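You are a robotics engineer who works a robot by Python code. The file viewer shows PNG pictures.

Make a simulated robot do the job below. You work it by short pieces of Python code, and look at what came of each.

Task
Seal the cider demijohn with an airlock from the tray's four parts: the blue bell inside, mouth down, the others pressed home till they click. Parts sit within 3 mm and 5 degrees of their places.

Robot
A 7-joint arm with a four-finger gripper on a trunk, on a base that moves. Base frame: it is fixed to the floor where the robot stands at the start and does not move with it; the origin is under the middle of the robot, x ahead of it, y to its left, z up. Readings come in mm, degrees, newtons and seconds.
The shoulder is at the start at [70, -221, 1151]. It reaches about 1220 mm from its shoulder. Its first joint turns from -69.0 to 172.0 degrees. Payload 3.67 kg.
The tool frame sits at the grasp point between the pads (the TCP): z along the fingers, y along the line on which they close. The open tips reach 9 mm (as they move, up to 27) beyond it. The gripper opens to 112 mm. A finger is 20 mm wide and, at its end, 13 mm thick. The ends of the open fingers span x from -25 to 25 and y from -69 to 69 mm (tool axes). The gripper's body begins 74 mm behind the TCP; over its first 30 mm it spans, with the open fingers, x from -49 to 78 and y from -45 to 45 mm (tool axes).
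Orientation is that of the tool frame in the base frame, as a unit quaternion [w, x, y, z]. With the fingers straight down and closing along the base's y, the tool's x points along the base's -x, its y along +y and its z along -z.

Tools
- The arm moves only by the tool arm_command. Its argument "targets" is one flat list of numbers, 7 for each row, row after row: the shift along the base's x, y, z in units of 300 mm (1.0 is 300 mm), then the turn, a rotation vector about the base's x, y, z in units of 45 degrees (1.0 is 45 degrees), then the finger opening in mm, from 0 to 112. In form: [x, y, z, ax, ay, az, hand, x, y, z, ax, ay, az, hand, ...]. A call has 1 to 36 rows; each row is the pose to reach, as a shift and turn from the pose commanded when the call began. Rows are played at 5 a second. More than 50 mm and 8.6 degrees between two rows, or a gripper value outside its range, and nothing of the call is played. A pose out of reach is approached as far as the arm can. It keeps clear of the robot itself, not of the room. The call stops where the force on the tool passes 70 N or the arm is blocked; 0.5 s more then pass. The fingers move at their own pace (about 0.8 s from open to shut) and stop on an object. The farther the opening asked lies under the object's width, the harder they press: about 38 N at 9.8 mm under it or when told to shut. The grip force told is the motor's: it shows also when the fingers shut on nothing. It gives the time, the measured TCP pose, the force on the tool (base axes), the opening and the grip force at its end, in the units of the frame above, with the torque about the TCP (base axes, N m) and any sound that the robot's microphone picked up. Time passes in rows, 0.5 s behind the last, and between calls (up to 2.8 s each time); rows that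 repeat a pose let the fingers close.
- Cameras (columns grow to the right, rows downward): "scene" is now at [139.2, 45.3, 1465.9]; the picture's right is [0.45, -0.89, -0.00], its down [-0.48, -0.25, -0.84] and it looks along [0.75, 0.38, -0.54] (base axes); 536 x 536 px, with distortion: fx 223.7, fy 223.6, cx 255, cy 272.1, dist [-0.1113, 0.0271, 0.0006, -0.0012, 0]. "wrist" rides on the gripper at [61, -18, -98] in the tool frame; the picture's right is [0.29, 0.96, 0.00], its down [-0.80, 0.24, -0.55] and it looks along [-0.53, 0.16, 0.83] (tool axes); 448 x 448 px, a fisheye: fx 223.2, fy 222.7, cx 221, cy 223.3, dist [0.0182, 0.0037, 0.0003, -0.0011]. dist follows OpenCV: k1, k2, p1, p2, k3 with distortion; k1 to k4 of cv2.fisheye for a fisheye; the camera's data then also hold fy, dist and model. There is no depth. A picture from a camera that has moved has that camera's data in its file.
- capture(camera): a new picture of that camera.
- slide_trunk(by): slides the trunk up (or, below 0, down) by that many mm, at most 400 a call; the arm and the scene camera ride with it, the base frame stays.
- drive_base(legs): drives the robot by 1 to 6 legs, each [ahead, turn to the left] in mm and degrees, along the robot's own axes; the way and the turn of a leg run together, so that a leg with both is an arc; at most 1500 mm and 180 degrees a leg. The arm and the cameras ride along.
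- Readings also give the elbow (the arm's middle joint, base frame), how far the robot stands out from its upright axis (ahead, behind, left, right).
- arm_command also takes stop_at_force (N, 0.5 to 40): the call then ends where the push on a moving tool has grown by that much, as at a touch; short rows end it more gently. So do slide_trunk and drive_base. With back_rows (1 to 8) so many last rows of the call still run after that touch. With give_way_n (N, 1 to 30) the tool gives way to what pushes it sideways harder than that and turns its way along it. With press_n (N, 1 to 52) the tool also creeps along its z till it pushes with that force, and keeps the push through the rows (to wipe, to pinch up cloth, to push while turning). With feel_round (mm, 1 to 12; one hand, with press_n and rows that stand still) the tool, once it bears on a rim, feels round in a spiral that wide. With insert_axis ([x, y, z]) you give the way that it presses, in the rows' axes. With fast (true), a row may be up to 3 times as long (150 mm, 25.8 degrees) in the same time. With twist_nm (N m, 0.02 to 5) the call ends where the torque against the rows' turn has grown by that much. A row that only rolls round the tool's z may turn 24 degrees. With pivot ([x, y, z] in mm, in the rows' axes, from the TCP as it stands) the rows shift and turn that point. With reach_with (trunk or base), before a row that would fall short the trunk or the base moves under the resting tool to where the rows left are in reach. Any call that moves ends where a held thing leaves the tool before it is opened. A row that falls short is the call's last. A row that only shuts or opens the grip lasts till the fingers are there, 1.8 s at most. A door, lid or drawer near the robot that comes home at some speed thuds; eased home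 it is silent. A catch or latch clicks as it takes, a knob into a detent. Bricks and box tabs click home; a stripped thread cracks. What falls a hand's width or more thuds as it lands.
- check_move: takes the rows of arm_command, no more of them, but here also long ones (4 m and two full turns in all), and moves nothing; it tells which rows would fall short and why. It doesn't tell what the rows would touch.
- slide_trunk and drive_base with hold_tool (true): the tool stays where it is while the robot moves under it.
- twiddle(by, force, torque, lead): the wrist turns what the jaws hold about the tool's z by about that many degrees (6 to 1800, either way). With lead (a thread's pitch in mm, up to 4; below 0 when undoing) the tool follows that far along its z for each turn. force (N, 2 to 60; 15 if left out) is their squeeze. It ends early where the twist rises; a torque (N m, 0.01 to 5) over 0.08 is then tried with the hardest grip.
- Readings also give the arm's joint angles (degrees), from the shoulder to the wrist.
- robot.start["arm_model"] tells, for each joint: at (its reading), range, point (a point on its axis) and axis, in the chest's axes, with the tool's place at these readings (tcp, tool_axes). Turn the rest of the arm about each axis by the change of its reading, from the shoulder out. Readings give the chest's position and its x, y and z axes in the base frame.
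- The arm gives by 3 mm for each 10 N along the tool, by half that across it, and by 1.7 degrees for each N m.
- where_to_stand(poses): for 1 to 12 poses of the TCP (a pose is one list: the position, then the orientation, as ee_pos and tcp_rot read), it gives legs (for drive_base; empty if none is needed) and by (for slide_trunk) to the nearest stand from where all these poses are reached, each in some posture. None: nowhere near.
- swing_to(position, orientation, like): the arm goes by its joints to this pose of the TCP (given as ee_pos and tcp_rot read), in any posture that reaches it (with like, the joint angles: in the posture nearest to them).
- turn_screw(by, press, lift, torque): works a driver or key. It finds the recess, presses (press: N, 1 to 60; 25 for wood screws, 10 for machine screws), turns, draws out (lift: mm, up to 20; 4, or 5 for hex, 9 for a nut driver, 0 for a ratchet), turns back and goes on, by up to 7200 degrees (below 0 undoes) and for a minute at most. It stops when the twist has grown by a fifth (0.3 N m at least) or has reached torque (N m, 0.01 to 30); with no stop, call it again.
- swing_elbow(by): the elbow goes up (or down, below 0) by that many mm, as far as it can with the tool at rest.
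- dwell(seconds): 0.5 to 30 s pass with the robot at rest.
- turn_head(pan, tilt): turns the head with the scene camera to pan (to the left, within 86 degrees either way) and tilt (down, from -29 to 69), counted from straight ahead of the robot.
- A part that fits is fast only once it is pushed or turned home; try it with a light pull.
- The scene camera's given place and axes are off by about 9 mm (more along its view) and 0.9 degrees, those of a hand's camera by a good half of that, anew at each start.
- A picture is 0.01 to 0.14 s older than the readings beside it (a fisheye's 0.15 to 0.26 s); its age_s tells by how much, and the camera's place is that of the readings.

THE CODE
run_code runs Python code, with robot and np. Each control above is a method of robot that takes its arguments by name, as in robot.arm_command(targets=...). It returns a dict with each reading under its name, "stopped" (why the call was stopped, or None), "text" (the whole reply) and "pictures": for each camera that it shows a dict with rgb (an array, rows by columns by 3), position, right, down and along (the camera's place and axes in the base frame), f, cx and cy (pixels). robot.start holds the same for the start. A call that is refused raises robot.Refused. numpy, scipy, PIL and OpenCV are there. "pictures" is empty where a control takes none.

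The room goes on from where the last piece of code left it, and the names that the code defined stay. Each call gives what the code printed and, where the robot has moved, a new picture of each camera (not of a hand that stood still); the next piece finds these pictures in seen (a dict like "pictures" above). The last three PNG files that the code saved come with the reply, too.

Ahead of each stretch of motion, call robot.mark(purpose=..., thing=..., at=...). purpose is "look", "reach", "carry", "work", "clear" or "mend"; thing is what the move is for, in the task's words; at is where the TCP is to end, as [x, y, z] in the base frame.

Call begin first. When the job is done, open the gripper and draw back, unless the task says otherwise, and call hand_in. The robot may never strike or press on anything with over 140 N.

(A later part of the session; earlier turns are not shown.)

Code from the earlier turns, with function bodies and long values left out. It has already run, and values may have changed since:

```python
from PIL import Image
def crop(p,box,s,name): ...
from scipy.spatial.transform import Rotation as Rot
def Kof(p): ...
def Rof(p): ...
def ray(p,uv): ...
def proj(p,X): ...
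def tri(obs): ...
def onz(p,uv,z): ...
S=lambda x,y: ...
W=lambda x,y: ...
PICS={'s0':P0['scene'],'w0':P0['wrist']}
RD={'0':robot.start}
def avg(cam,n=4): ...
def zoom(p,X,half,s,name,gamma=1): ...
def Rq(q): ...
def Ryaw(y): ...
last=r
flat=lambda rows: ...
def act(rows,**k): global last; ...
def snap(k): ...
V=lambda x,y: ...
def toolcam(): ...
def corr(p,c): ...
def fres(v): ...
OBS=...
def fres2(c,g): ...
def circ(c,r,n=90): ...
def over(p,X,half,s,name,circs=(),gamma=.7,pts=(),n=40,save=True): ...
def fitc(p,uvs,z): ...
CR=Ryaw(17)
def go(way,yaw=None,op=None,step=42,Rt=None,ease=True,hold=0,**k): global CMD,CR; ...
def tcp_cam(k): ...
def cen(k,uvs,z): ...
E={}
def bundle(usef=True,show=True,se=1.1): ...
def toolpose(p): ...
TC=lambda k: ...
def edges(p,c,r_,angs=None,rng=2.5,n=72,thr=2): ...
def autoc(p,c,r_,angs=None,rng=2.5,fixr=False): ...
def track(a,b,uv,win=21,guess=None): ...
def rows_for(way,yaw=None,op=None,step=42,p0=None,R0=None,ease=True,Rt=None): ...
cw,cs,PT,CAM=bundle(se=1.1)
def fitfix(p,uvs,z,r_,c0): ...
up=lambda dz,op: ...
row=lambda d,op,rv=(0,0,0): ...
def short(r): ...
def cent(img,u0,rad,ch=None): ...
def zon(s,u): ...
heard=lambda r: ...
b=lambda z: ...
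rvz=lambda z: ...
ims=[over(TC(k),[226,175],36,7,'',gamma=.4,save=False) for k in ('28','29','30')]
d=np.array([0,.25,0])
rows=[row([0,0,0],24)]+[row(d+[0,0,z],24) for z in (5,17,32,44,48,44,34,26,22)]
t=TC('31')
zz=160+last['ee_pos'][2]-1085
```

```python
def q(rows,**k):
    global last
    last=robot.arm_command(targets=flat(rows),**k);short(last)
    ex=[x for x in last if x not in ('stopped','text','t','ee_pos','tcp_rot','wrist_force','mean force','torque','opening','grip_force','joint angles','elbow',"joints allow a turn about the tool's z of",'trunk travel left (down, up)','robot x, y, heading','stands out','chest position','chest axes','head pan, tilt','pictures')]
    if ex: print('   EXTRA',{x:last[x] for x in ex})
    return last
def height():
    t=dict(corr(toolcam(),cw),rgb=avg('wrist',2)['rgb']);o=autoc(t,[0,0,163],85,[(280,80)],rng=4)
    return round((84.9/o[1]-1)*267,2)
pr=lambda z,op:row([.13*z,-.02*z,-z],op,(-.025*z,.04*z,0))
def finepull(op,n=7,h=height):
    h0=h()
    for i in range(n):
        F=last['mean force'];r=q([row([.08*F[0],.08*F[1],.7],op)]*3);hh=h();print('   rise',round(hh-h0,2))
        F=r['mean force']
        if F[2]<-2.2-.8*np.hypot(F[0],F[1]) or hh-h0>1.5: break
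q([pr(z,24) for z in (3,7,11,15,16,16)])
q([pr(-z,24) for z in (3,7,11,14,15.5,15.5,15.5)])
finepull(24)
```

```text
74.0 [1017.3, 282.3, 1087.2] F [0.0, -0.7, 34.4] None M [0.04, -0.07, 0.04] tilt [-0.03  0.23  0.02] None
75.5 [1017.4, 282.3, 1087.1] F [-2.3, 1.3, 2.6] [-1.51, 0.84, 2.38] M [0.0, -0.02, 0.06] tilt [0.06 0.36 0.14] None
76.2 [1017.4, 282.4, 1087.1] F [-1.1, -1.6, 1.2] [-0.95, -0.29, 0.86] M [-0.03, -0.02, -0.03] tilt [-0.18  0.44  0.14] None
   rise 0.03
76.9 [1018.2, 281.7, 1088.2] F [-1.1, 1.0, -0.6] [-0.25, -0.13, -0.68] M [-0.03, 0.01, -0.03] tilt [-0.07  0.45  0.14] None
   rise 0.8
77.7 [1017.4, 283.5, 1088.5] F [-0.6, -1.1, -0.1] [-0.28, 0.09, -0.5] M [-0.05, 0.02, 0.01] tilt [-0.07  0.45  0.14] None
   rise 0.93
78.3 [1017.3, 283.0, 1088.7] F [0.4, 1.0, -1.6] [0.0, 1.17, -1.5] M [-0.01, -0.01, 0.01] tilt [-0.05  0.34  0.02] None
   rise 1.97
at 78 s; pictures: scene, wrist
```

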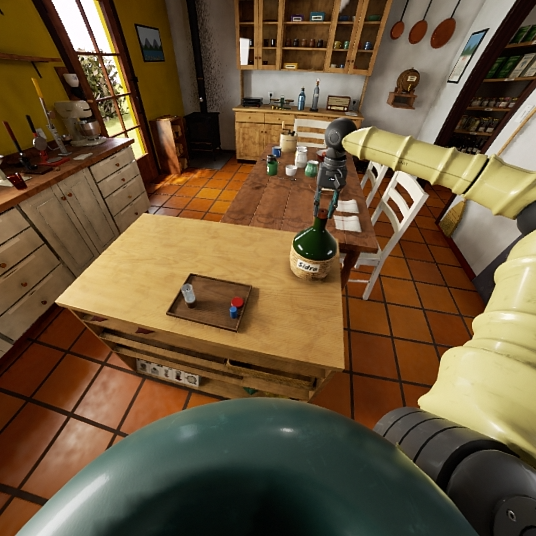

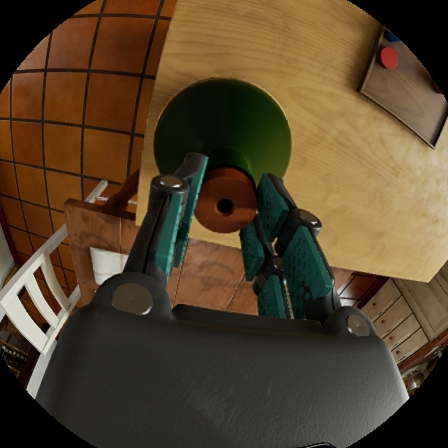

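```python
robot.mark(purpose='work',thing='bung',at=[1017,282.2,1087])
pr=lambda z,op:row([.115*z,-.02*z,-z],op,(-.018*z,.025*z,0))
r=q([pr(z,24) for z in (3,7,12,17,21,24,26.5,26.5)])
if not heard(r) and not r['stopped']:
    r=q([pr(z,24) for z in (2,4,5.5,5.5,5.5)])
print(r['text'])
snap('32');t=TC('32');print(autoc(t,[0,0,17.7],19.85,rng=4),height())
```

```text
80.0 [1018.6, 281.5, 1085.2] F [0.7, -1.5, 43.0] None M [-0.03, -0.03, 0.05] tilt [-0.11 -0.02  0.25] None
81.1 [1017.5, 281.9, 1083.3] F [1.8, -0.7, 49.9] [2.0, -1.79, 51.05] M [-0.04, 0.03, 0.03] tilt [0.   0.   0.25] None
t: 81.1
ee_pos: [1017.5, 281.9, 1083.3]
tcp_rot: [0.0, -0.15, 0.989, 0.0]
wrist_force: [1.8, -0.7, 49.9]
mean force: [2.0, -1.79, 51.05]
torque: [-0.04, 0.03, 0.03]
opening: 35.5
grip_force: 33.9
joint angles: [118.5, 59.4, 68.8, 99.2, 104.6, 91.6, -118.0]
elbow: [896.9, -179.9, 1280.4]
joints allow a turn about the tool's z of: [290.0, -50.0]
trunk travel left (down, up): [-599.0, 241.0]
robot x, y, heading: [213.1, 83.6, 42.1]
stands out: [788.0, 280.0, 300.0, 741.0]
chest position: [210.1, 79.3, 1151.2]
chest axes: [[0.7447, 0.6674, 0.003], [-0.6674, 0.7447, -0.001], [-0.0029, -0.0012, 1.0]]
head pan, tilt: [-11.9, 46.0]
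(array([-2.896,  0.798, 17.7  ]), np.float64(20.84419354909105), 72, np.float64(0.12516946928522188)) -6.0
at 81 s; pictures: scene, wrist, w.png
```

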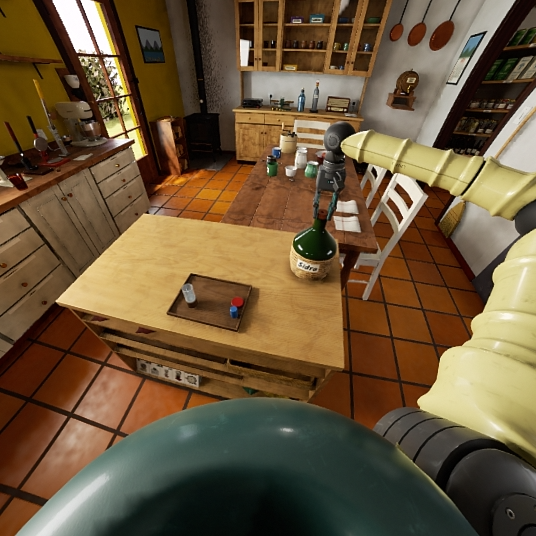

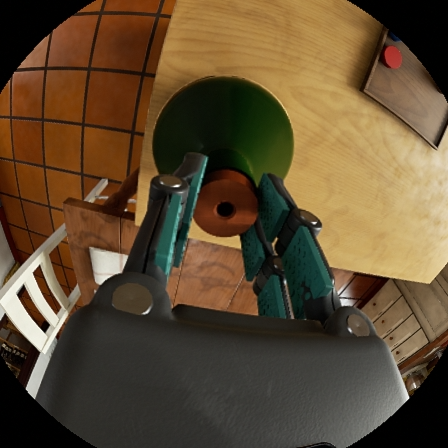

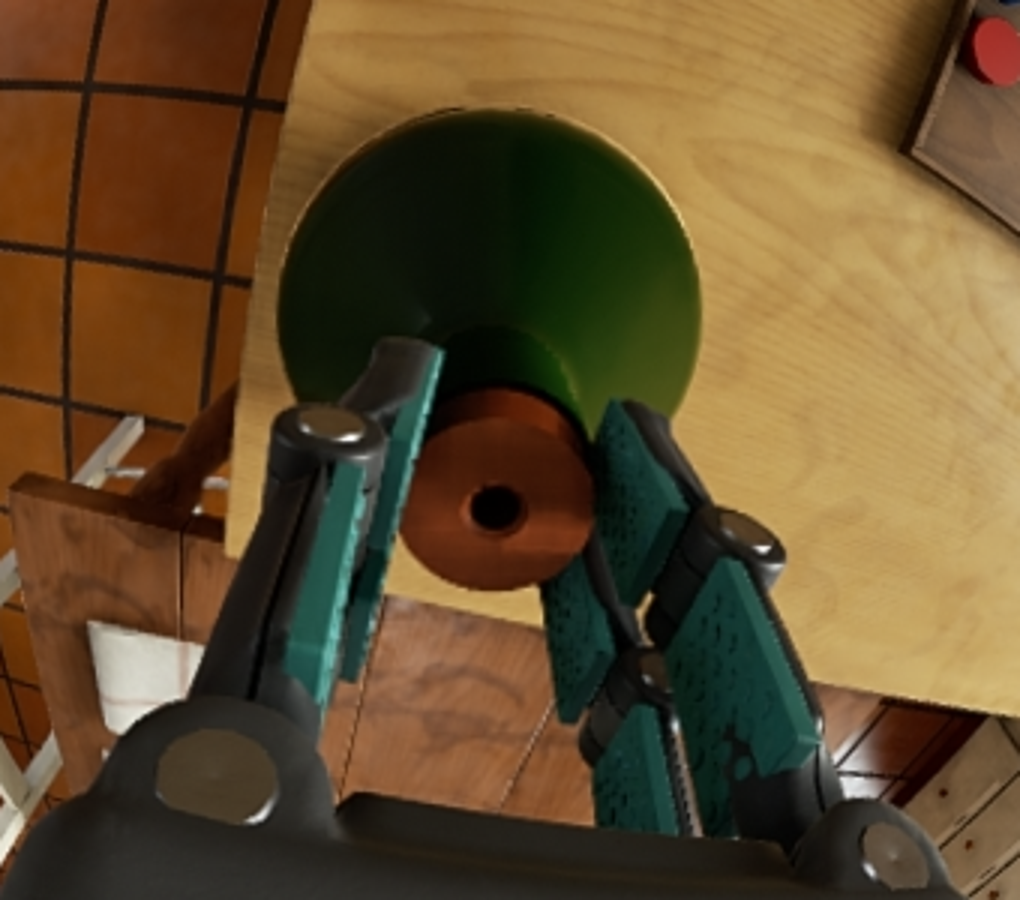

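```python
q([pr(-z,24) for z in (4,10,16,21,24,24,24)])
F=last['mean force'];dz=float(np.clip((F[2]-1)/2,0,5));h0=height()
q([row([.08*F[0],.08*F[1],z],24) for z in (dz,dz+1.2,dz+2.3,dz+2.3,dz+2.3)]);print(height()-h0)
```

```text
82.6 [1017.9, 282.0, 1083.4] F [-2.0, 1.2, 2.6] [-1.62, 0.21, 1.26] M [0.01, 0.04, 0.04] tilt [-0.21  0.66  0.25] None
83.7 [1017.2, 282.0, 1082.0] F [-0.3, 1.4, 0.0] [-0.28, 0.52, -0.82] M [0.0, 0.05, 0.02] tilt [-0.21  0.66  0.25] None
0.8200000000000003
at 84 s; pictures: scene, wrist
```

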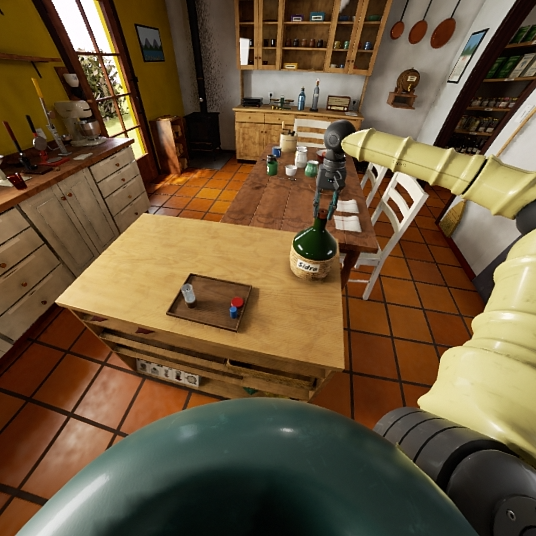

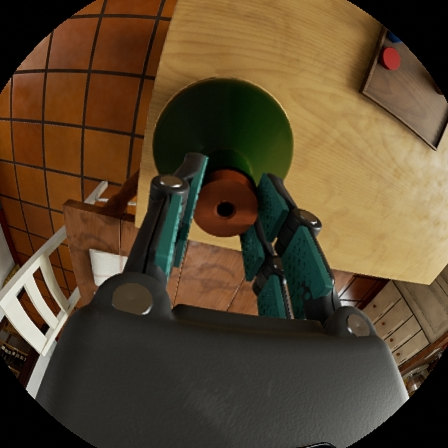

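```python
robot.mark(purpose='work',thing='bung',at=[1017,282.2,1083])
q([pr(z,24) for z in (3,8,13,17,19,19)])
robot.mark(purpose='clear',thing='bung',at=[1017,282.2,1084])
q([pr(-z,24) for z in (5,11,15.5)]+[pr(-15.5,56)])
CMD=np.array(last['ee_pos'],float);CRm=Rq(last['tcp_rot'])
PICS['w33']=avg('wrist');RD['33']=last;tc=tcp_cam('33');print(tc)
CMD=(CMD+tc[0])/2;CR=Rot.from_rotvec((tc[1]+tc[2])/2,degrees=True)*CR
T=np.array([621,579.6,950.])
robot.mark(purpose='reach',thing='airlock body',at=list(T))
go([[1015,283,1150],[720,505,1080],[621,579.6,1000],T],yaw=17,op=56,step=46)
snap('34');print(tcp_cam('34'))
p=corr(PICS['w34'],cw)
Z=over(p,PT['rim'],48,10,'a.png',[(PT['rim'],18.3),(PT['tube'],4.3),(PT['floor'],18.3)],gamma=.9,n=24)
```

```text
85.0 [1018.1, 282.4, 1081.9] F [-1.1, -1.5, 33.3] None M [0.01, -0.25, 0.04] tilt [-0.02  0.11  0.14] None
86.1 [1017.7, 280.8, 1079.8] F [-0.7, 0.3, 0.1] None M [-0.03, 0.03, 0.0] tilt [-0.31  0.53  0.25] None
(array([1017.724,  280.745, 1079.812]), array([-0.296,  0.664,  0.236]), array([-0.311,  0.533,  0.248]))
t: 90.4
ee_pos: [622.5, 582.9, 950.0]
tcp_rot: [0.003, -0.146, 0.989, 0.001]
wrist_force: [-0.9, 0.5, -0.7]
torque: [0.01, 0.01, -0.01]
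opening: 55.4
grip_force: 0.1
joint angles: [109.7, 18.4, 70.2, 107.1, 104.3, 72.4, -71.5]
joints allow a turn about the tool's z of: [280.0, -100.0]
(array([623.331, 581.445, 951.801]), array([ 0.067, -0.279, -0.225]), array([ 0.164, -0.323, -0.205]))
at 90 s; pictures: scene, wrist, w.png, a.png
```

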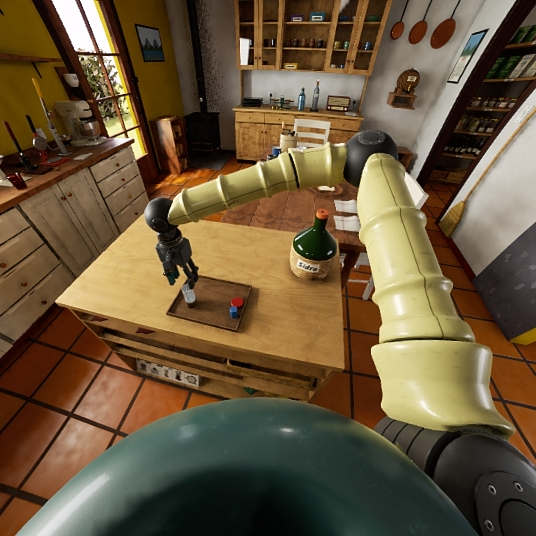

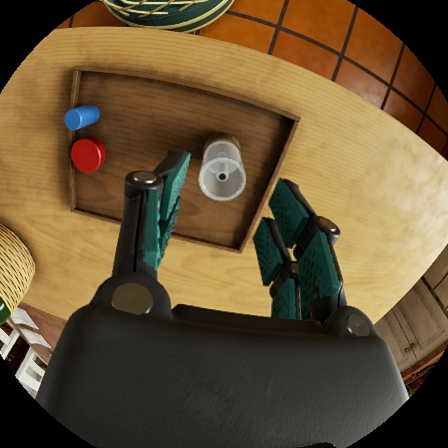

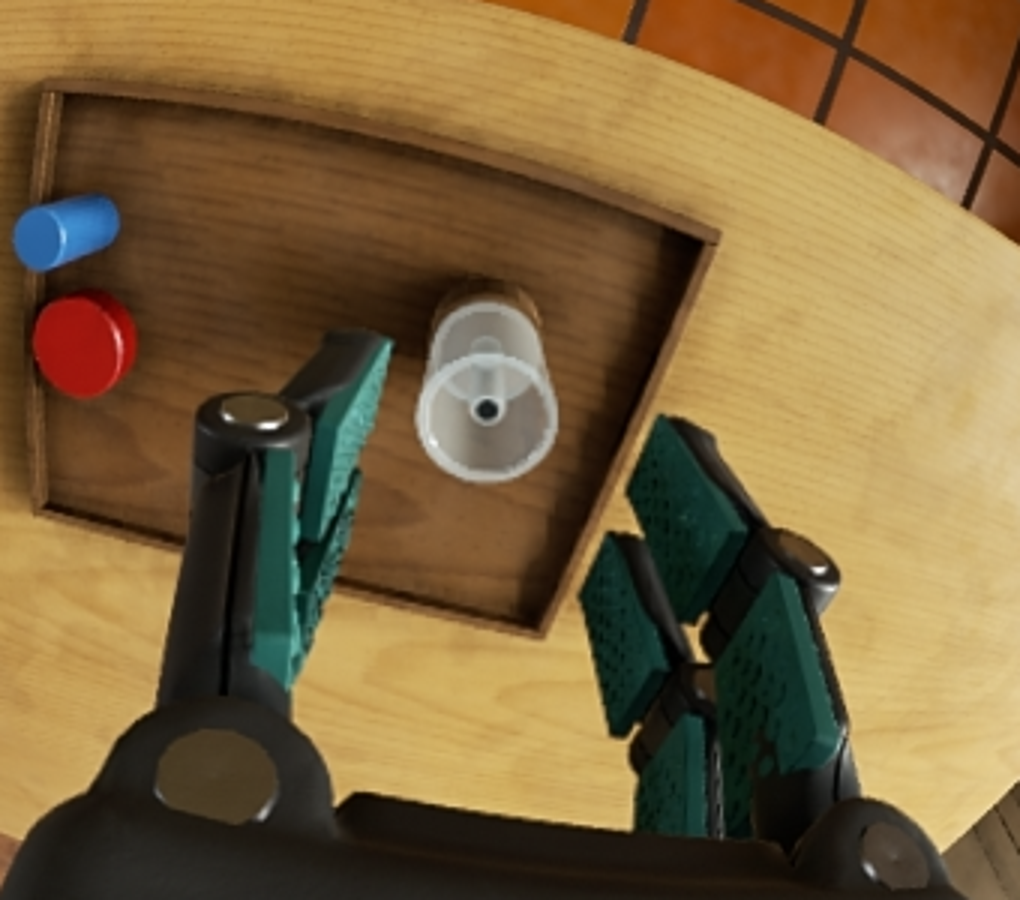

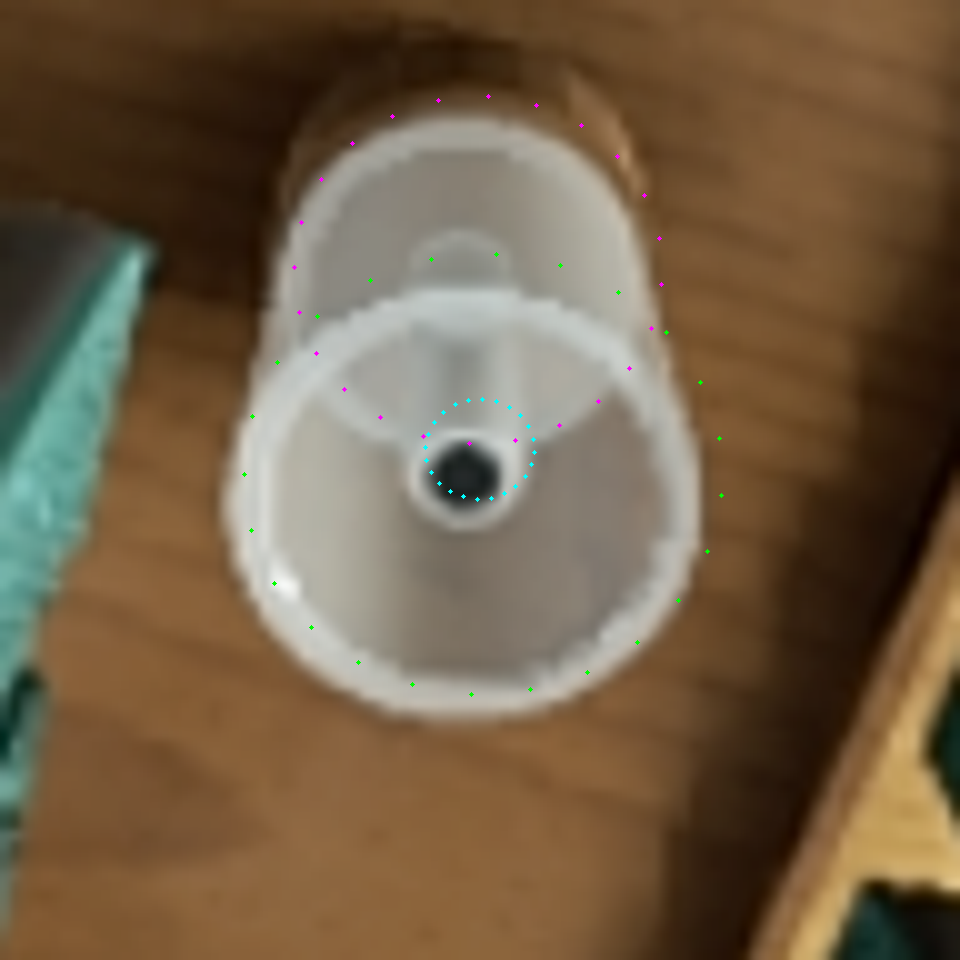

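```python
t=TC('34')
E['rim34']=[Z(*u) for u in [(223,505),(702,500),(465,285),(462,719),(290,650),(635,650),(300,345),(625,340)]]
OBS['rim'].append(cen('w34',E['rim34'],894.4));OBS['tube'].append(('w34',Z(465,477)))
p=corr(PICS['w34'],cw)
for n,r_,g in (('lid',21.6,V(78,347)),('bell',11.3,V(40,237))):
    o=autoc(p,onz(p,g,PT[n][2]),r_);print(n,o);OBS[n].append(('w34',tuple(proj(p,o[0]))))
OBS['tray3'].append(('w34',V(722,232)));OBS['tray2'].append(('w34',V(31,514)));OBS['tray1'].append(('w34',V(42,80)))
cw_old=cw.copy()
cw,cs,PT,CAM=bundle(se=1.2)
o,R=toolpose(CAM['w34']);print('tool',o,(Rot.from_matrix(R)*CR.inv()).as_rotvec(degrees=True),'body-tool',PT['rim']-o,PT['floor']-o)
```

```text
w34 [623.62 579.53] 18.3 0.11
lid (array([707.611, 437.265, 817.522]), np.float64(22.13340065615414), 72, np.float64(0.25227728455201515))
bell (array([660.934, 420.376, 843.161]), np.float64(11.72740081299209), 54, np.float64(0.11879253479713014))
cw [-1.49  -0.956 -5.028 -0.118 -0.444  0.712] [0.294 0.474 0.83  0.149 0.119 0.085]
cs [  6.06   -2.105 -16.12    0.154   0.267  -0.48 ]
g [ 9.049 24.045 43.874  0.215 -0.23   2.26  -0.61   0.035  0.243] rms 0.6384063117337023 0.8099212401556496
bung [699.8 546.5 842.6] [1.2 0.9 2.1]
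bell [658.3 421.5 843.4] [0.9 0.8 1.4]
lid [704.7 438.4 817.8] [1.  0.8 1.5]
tube [621.4 579.7 887.1] [0.8 0.9 1.4]
tray1 [613.  379.7 811.8] [1.  1.  1.5]
tray2 [803.3 433.7 812. ] [1.5 0.9 1.5]
tray3 [540.3 628.2 812.1] [1.  1.1 1.6]
neck [1018.   281.5 1052.1] [1.9 1.2 2.5]
rim [621.3 579.5 894.8] [0.8 0.9 1.4]
floor [621.6 579.9 837.9] [0.9 1.2 2.1]
tool [621.56  581.678 950.682] [ 0.117 -0.232 -0.246] body-tool [ -0.248  -2.141 -55.92 ] [  -0.006   -1.821 -112.788]
at 90 s; pictures: none, as the robot has not moved
```

```python
CMD=np.array([621.7,581.7,950.5]);CR=Rot.from_rotvec([.1,-.27,-.22],degrees=True)*Ryaw(17)
T=np.array([621.4,579.7,886.])
robot.mark(purpose='reach',thing='airlock body',at=list(T))
rows=rows_for([[621.4,579.7,925],T],yaw=17,op=56,step=25,p0=CMD,R0=CR);rows+=[rows[-1][:6]+[20]]*2
act(rows);CMD=T.copy();CR=Ryaw(17)
snap('35');print(tcp_cam('35'));t=TC('35')
print(autoc(t,[0,0,-9],18.3,[(-60,200)],rng=4))
Z=over(t,[0,0,10],64,8,'a.png',[([0,0,-9],18.3),([0,0,-1.3],4.5),([0,0,48],18.3)],gamma=.9,n=24)
```

```text
t: 92.5
ee_pos: [622.8, 578.4, 887.1]
tcp_rot: [-0.001, -0.147, 0.989, -0.002]
wrist_force: [0.4, 0.0, -1.0]
mean force: [0.16, 0.14, 0.16]
torque: [-0.01, -0.01, 0.0]
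opening: 33.4
grip_force: 37.9
joint angles: [106.0, 17.6, 67.0, 107.2, 100.2, 68.8, -70.7]
joints allow a turn about the tool's z of: [280.0, -100.0]
(array([623.11 , 577.87 , 886.759]), array([-0.3  ,  0.061,  0.159]), array([-0.244,  0.079, -0.091]))
(array([ 0.22, -0.65, -9.  ]), np.float64(18.014715994137976), 52, np.float64(0.08920619114868344))
at 93 s; pictures: scene, wrist, w.png, a.png
```

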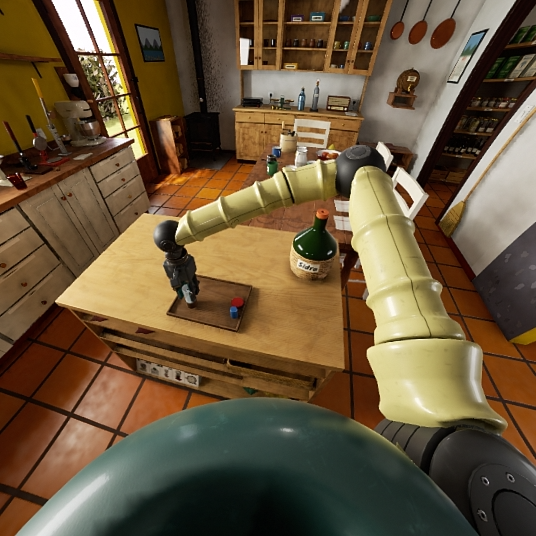

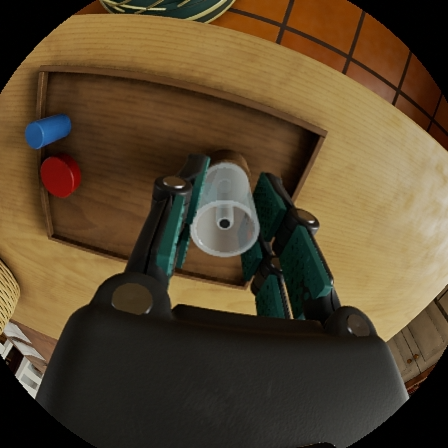

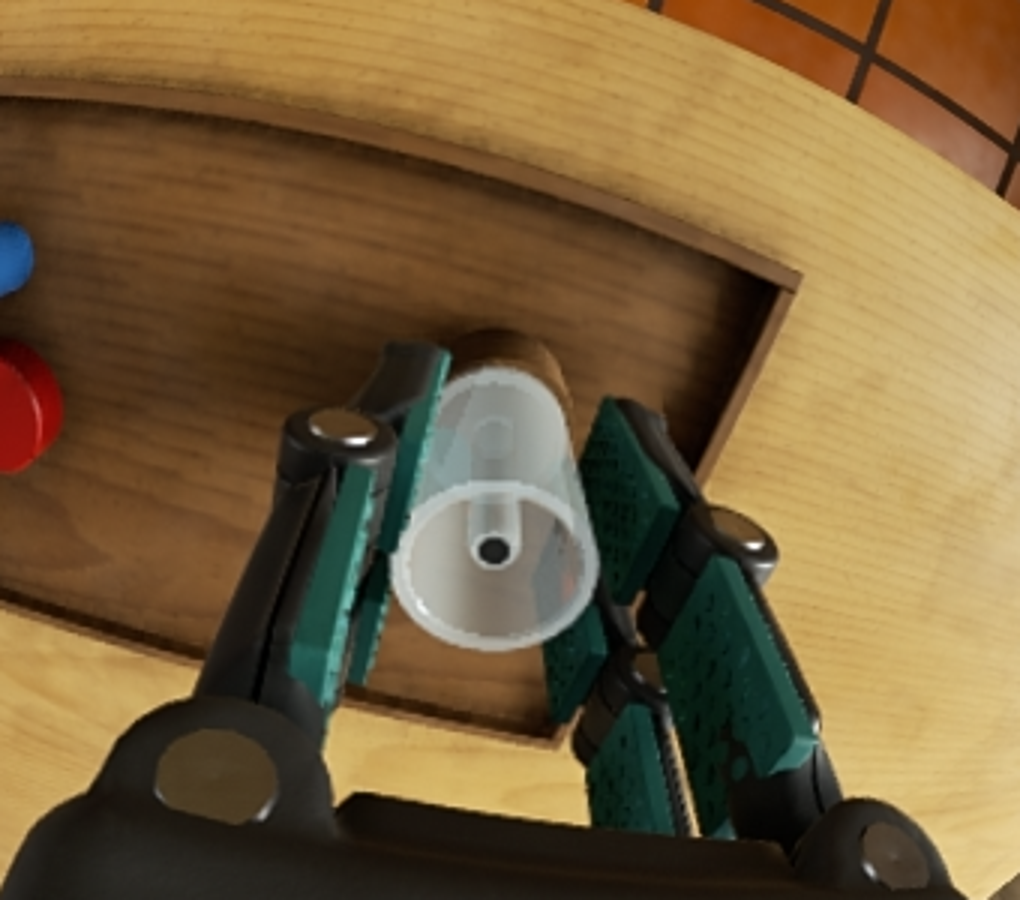

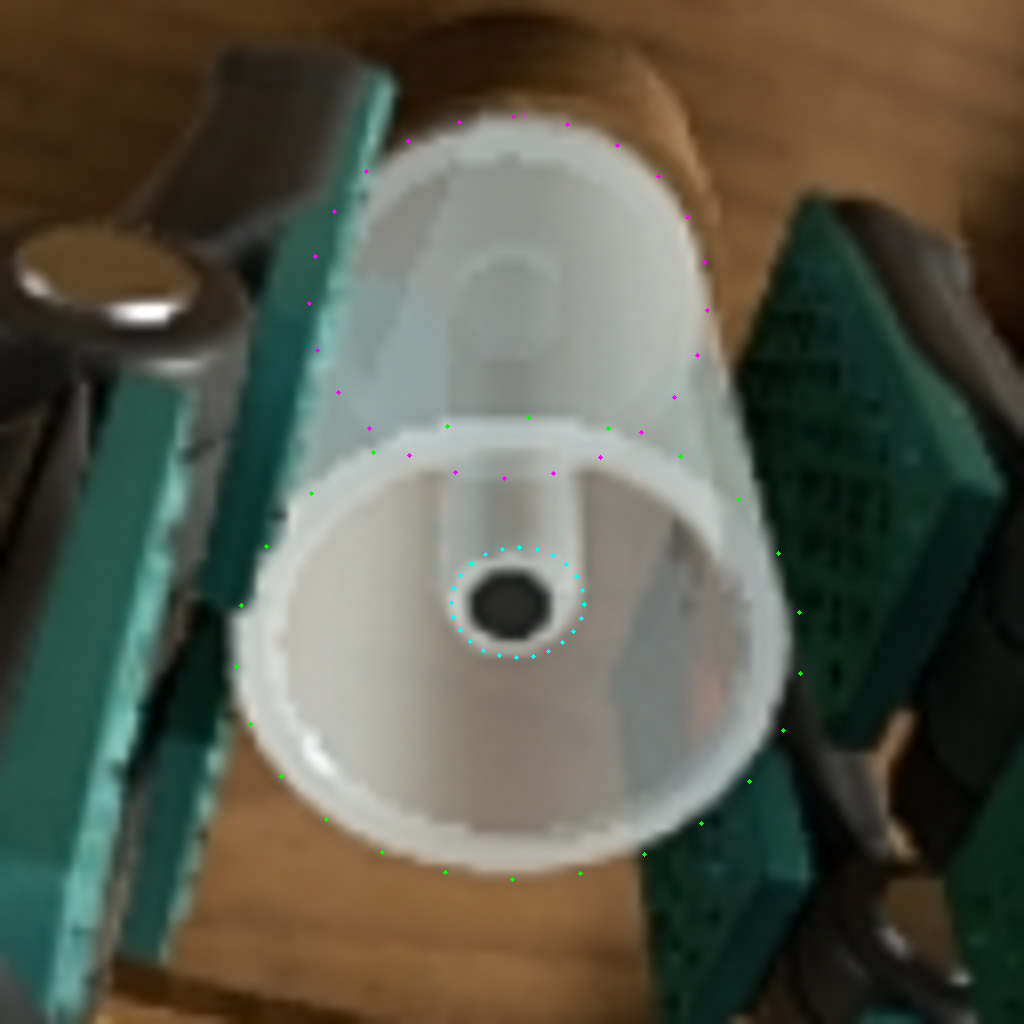

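```python
robot.mark(purpose='carry',thing='airlock body',at=[1017,282.2,1170])
go([CMD+[0,0,50]],op=20,step=14)
snap('36');print(tcp_cam('36'));t=TC('36')
print(autoc(t,[0,0,-8.3],18.1,[(-60,200)],rng=3),autoc(t,[0,0,48.5],18.1,[(-60,50)],rng=2,fixr=True))
Z=over(t,[0,0,25],64,8,'a.png',[([0,0,-8.3],18.1),([0,0,48.5],18.1)],gamma=1.2,n=24)
s=corr(PICS['s36'],cs);o=tcp_cam('36')[0]
Zs=over(s,o-[0,0,70],24,18,'b.png',[(o-[0,0,52],18.1),(o-[0,0,80],5)],n=12)
```

```text
t: 94.1
ee_pos: [622.5, 578.9, 936.2]
tcp_rot: [-0.002, -0.147, 0.989, -0.002]
wrist_force: [-0.1, -0.2, 0.0]
torque: [-0.02, 0.0, -0.03]
opening: 33.4
grip_force: 38.2
joint angles: [108.5, 18.5, 69.9, 107.3, 103.4, 72.1, -71.7]
joints allow a turn about the tool's z of: [280.0, -100.0]
(array([620.811, 579.32 , 936.959]), array([-0.185,  0.138,  0.107]), array([-0.261,  0.193, -0.091]))
(array([-0.235, -0.476, -8.3  ]), np.float64(18.12537632960575), 51, np.float64(0.11494233963540168)) (array([ 0.181, -0.124, 48.5  ]), np.float64(18.1), 23, np.float64(0.07495234763129766))
at 94 s; pictures: scene, wrist, w.png, a.png, b.png
```

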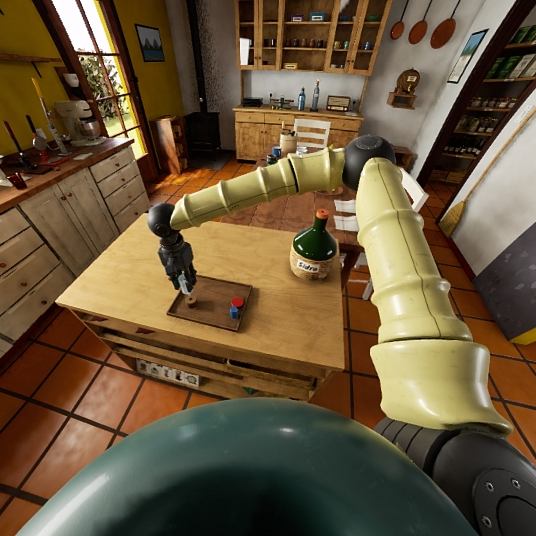

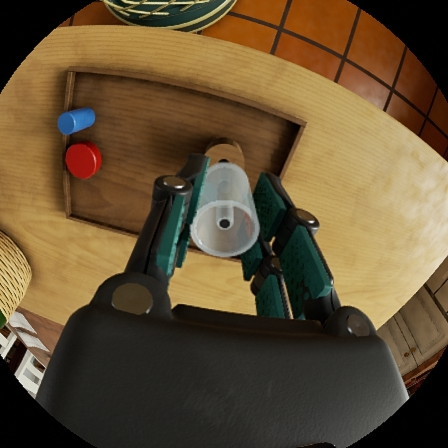

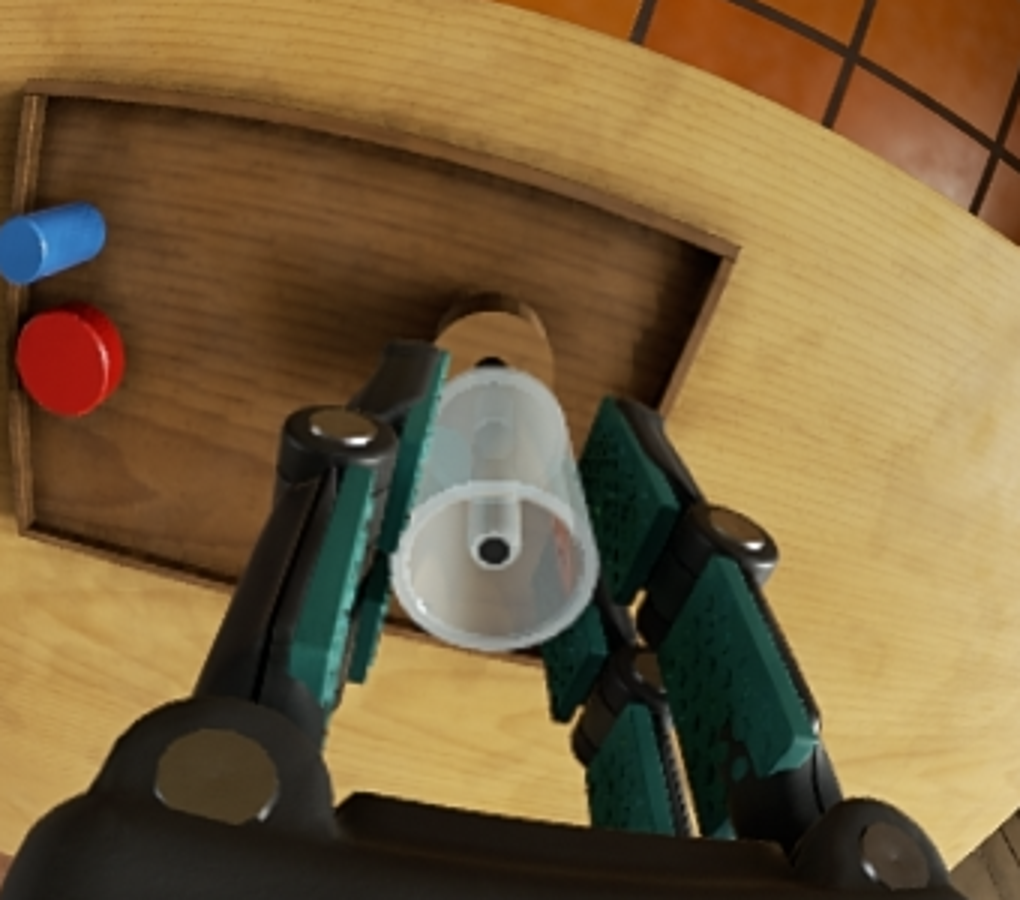

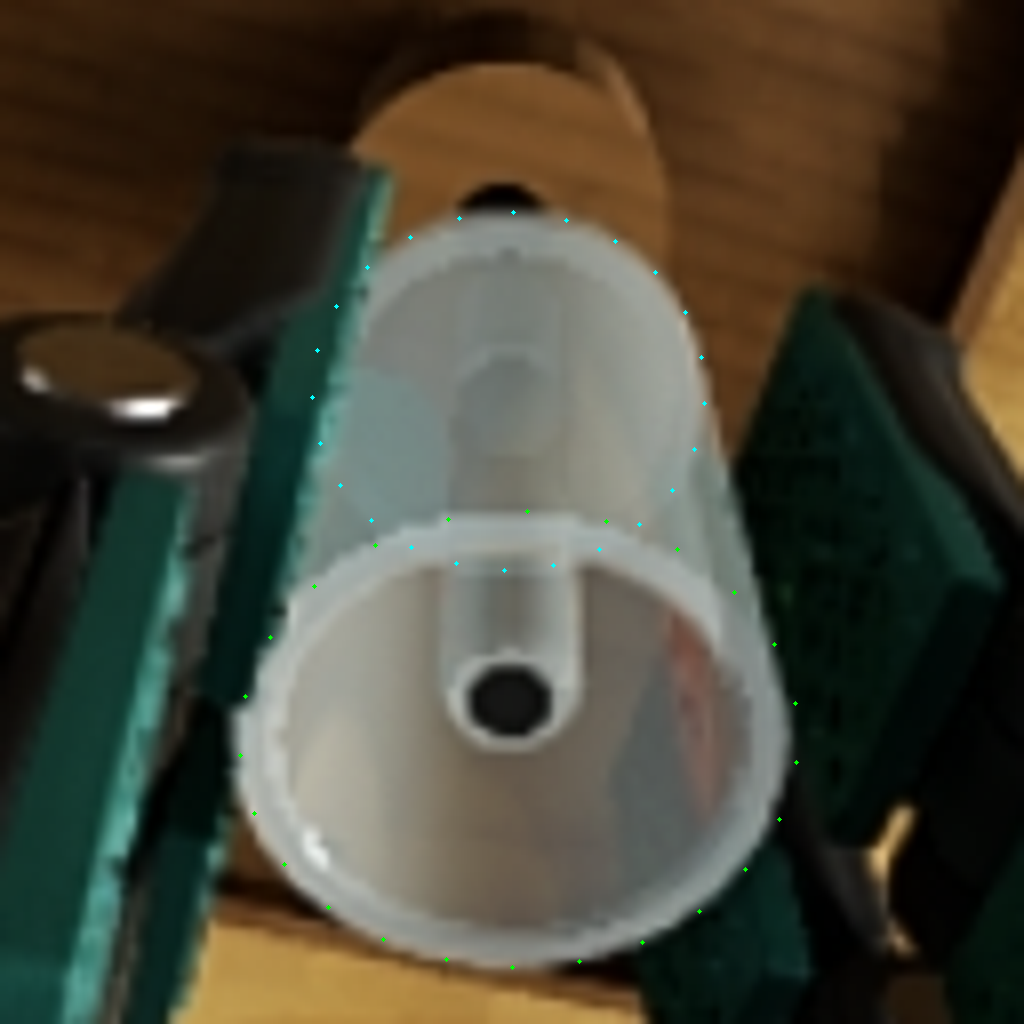

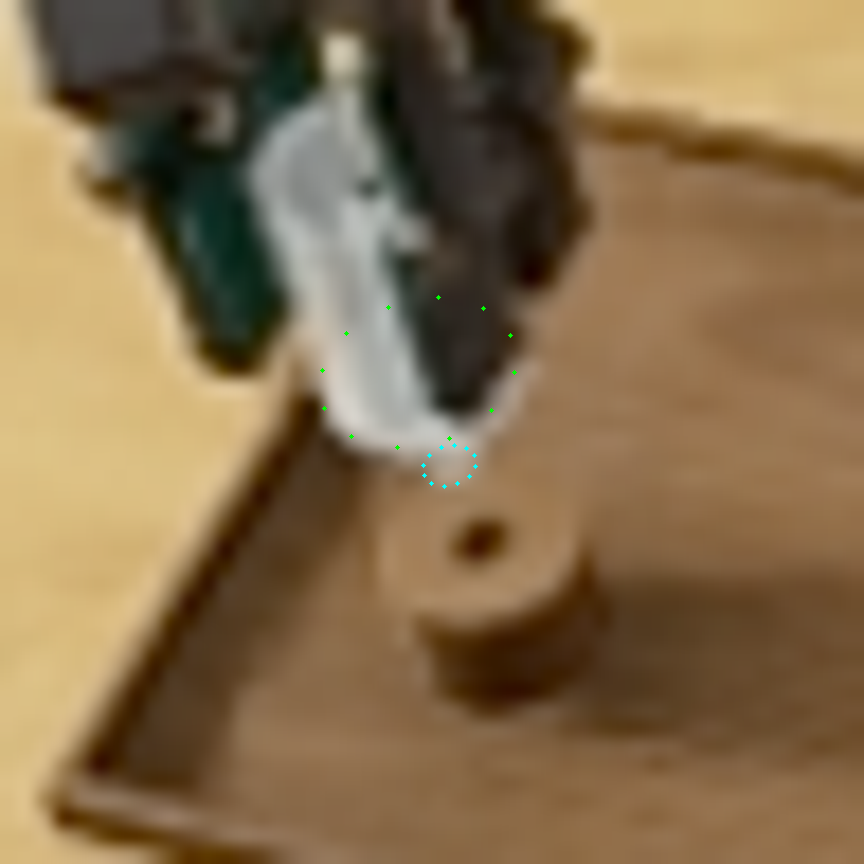

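```python
T=np.array([1016.6,282.3,1166.])
robot.mark(purpose='carry',thing='airlock body',at=list(T))
go([[670,545,1070],[880,385,1205],[1014,284,1205],T],op=20,step=46)
snap('37');print(tcp_cam('37'));t=TC('37')
zt=tcp_cam('37')[0][2]
print(autoc(t,[0,0,zt-1069.6],19.9,[(-75,40)],rng=2,fixr=True),autoc(t,[0,0,zt-925.3],85,[(280,80)],rng=4))
Z=over(t,[0,0,85],36,14,'a.png',[([0,0,zt-1069.6],19.9),([0,0,zt-1069.6],6.5),([0,0,80],4.6)],gamma=.8,n=24)
s=corr(PICS['s37'],cs);o=tcp_cam('37')[0]
Zs=over(s,o-[0,0,70],22,20,'b.png',n=12)
```

```text
t: 98.4
ee_pos: [1018.1, 281.2, 1166.1]
tcp_rot: [-0.001, -0.147, 0.989, -0.002]
wrist_force: [-0.3, 0.1, -0.4]
torque: [-0.02, -0.03, 0.0]
opening: 33.4
grip_force: 37.7
joint angles: [122.8, 57.7, 71.9, 96.0, 108.0, 98.4, -118.4]
joints allow a turn about the tool's z of: [320.0, -50.0]
(array([1017.11 ,  281.109, 1166.138]), array([-0.154,  0.182,  0.145]), array([-0.244,  0.079, -0.091]))
(array([-0.109,  1.222, 96.538]), np.float64(19.9), 19, np.float64(0.09433415854376115)) (array([ -0.797,   1.91 , 240.838]), np.float64(84.46640881290674), 33, np.float64(0.2928818220235385))
at 98 s; pictures: scene, wrist, w.png, a.png, b.png
```

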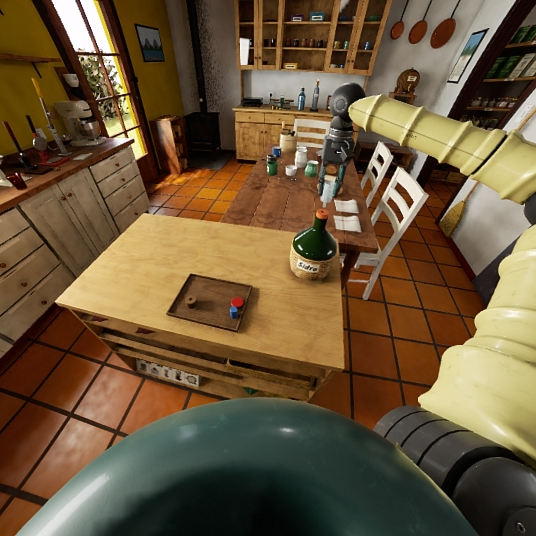

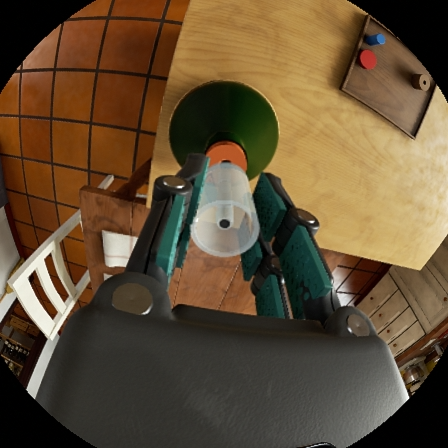

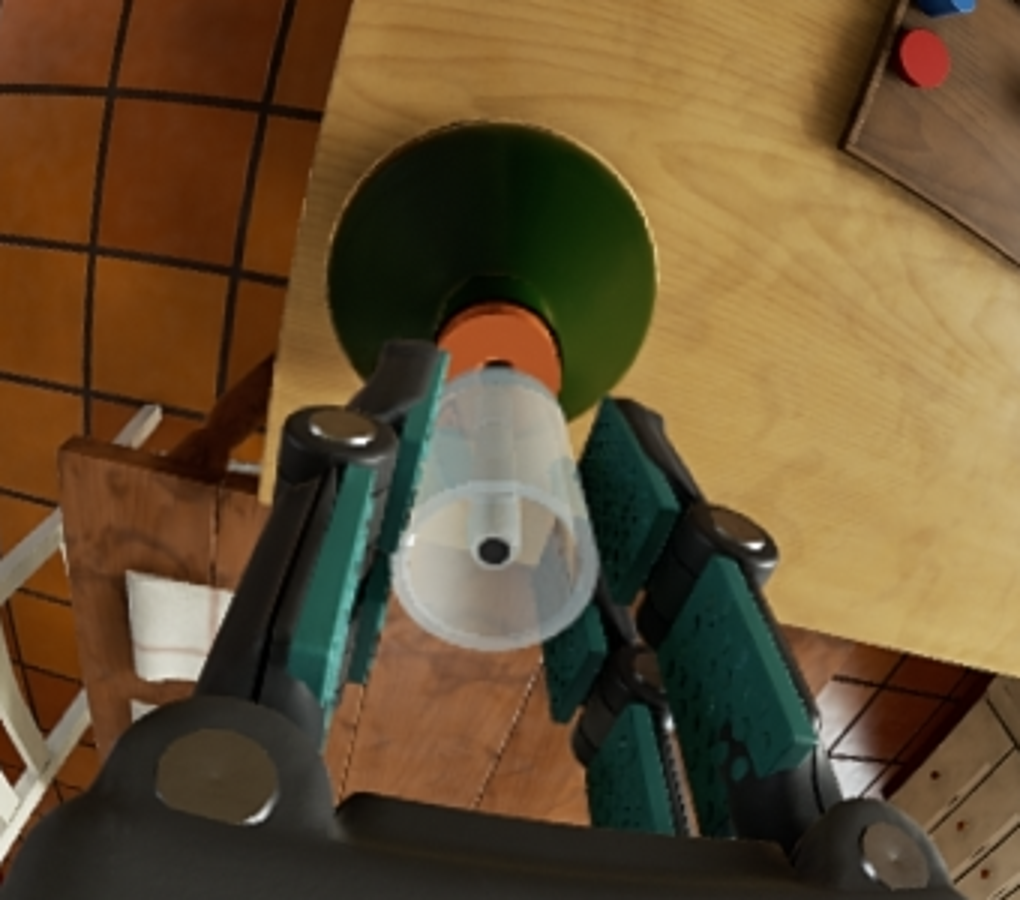

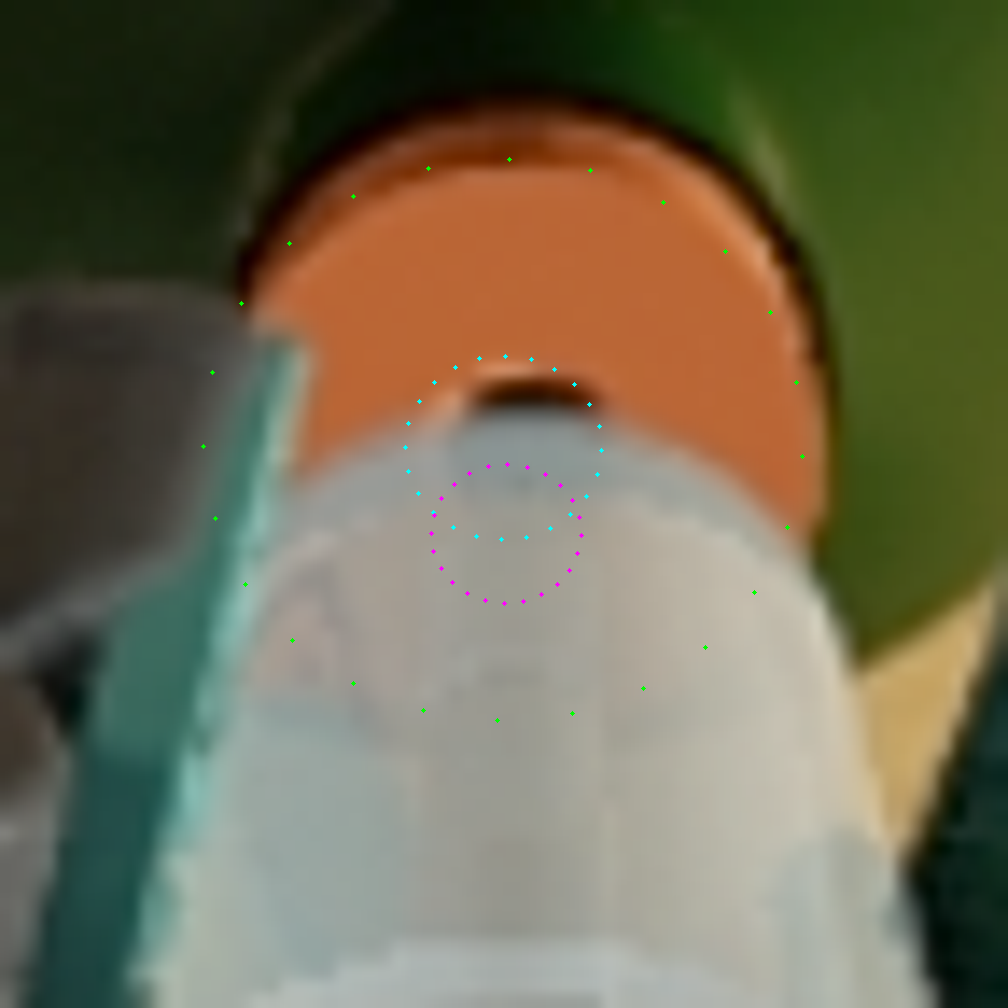

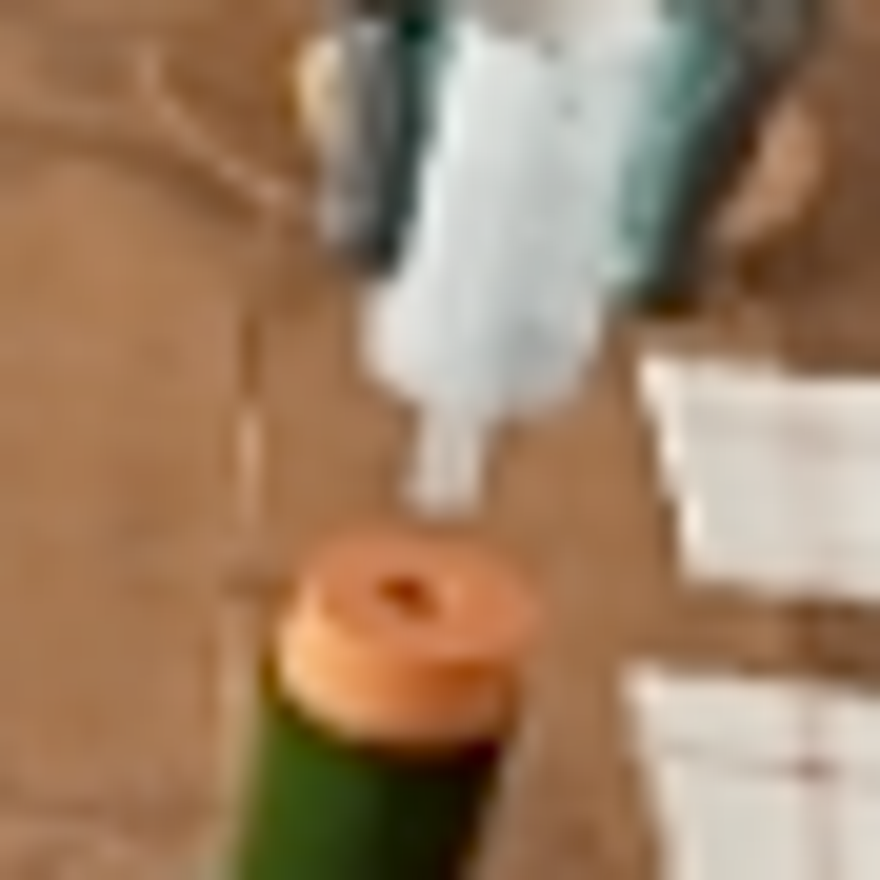

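```python
d=CR.apply([-.3,1.2,0])
robot.mark(purpose='carry',thing='airlock body',at=[1017,282.3,1121])
r=q([row(d+[0,0,-z],20) for z in np.r_[3,7,11,np.arange(13,24,1.5),np.arange(25,43,3),np.arange(42,52,1.5)]],stop_at_force=6)
snap('38');print(tcp_cam('38'));t=TC('38')
zt=tcp_cam('38')[0][2]
Z=over(t,[0,0,70],36,14,'a.png',[([0,0,zt-1069.6],19.9)],gamma=.8,n=24)
Zs=over(corr(PICS['s38'],cs),[322,205],22,20,'b.png',n=12)
```

```text
103.3 [1016.9, 282.0, 1121.0] F [0.2, -2.2, 1.5] None M [-0.19, -0.04, 0.0] tilt [-0.58  0.03  0.14] stopped in row 22: the force on the tool changed by as much as was asked; the commanded pose now lies on the row's line, as far along as the tool got
   EXTRA {'heard': 'snap', 'stopped in row 22': "the force on the tool changed by as much as was asked; the commanded pose now lies on the row's line, as far along as the tool got"}
(array([1016.439,  281.398, 1122.244]), array([-0.487,  0.064,  0.105]), array([-0.584,  0.029,  0.135]))
at 103 s; pictures: scene, wrist, w.png, a.png, b.png
```

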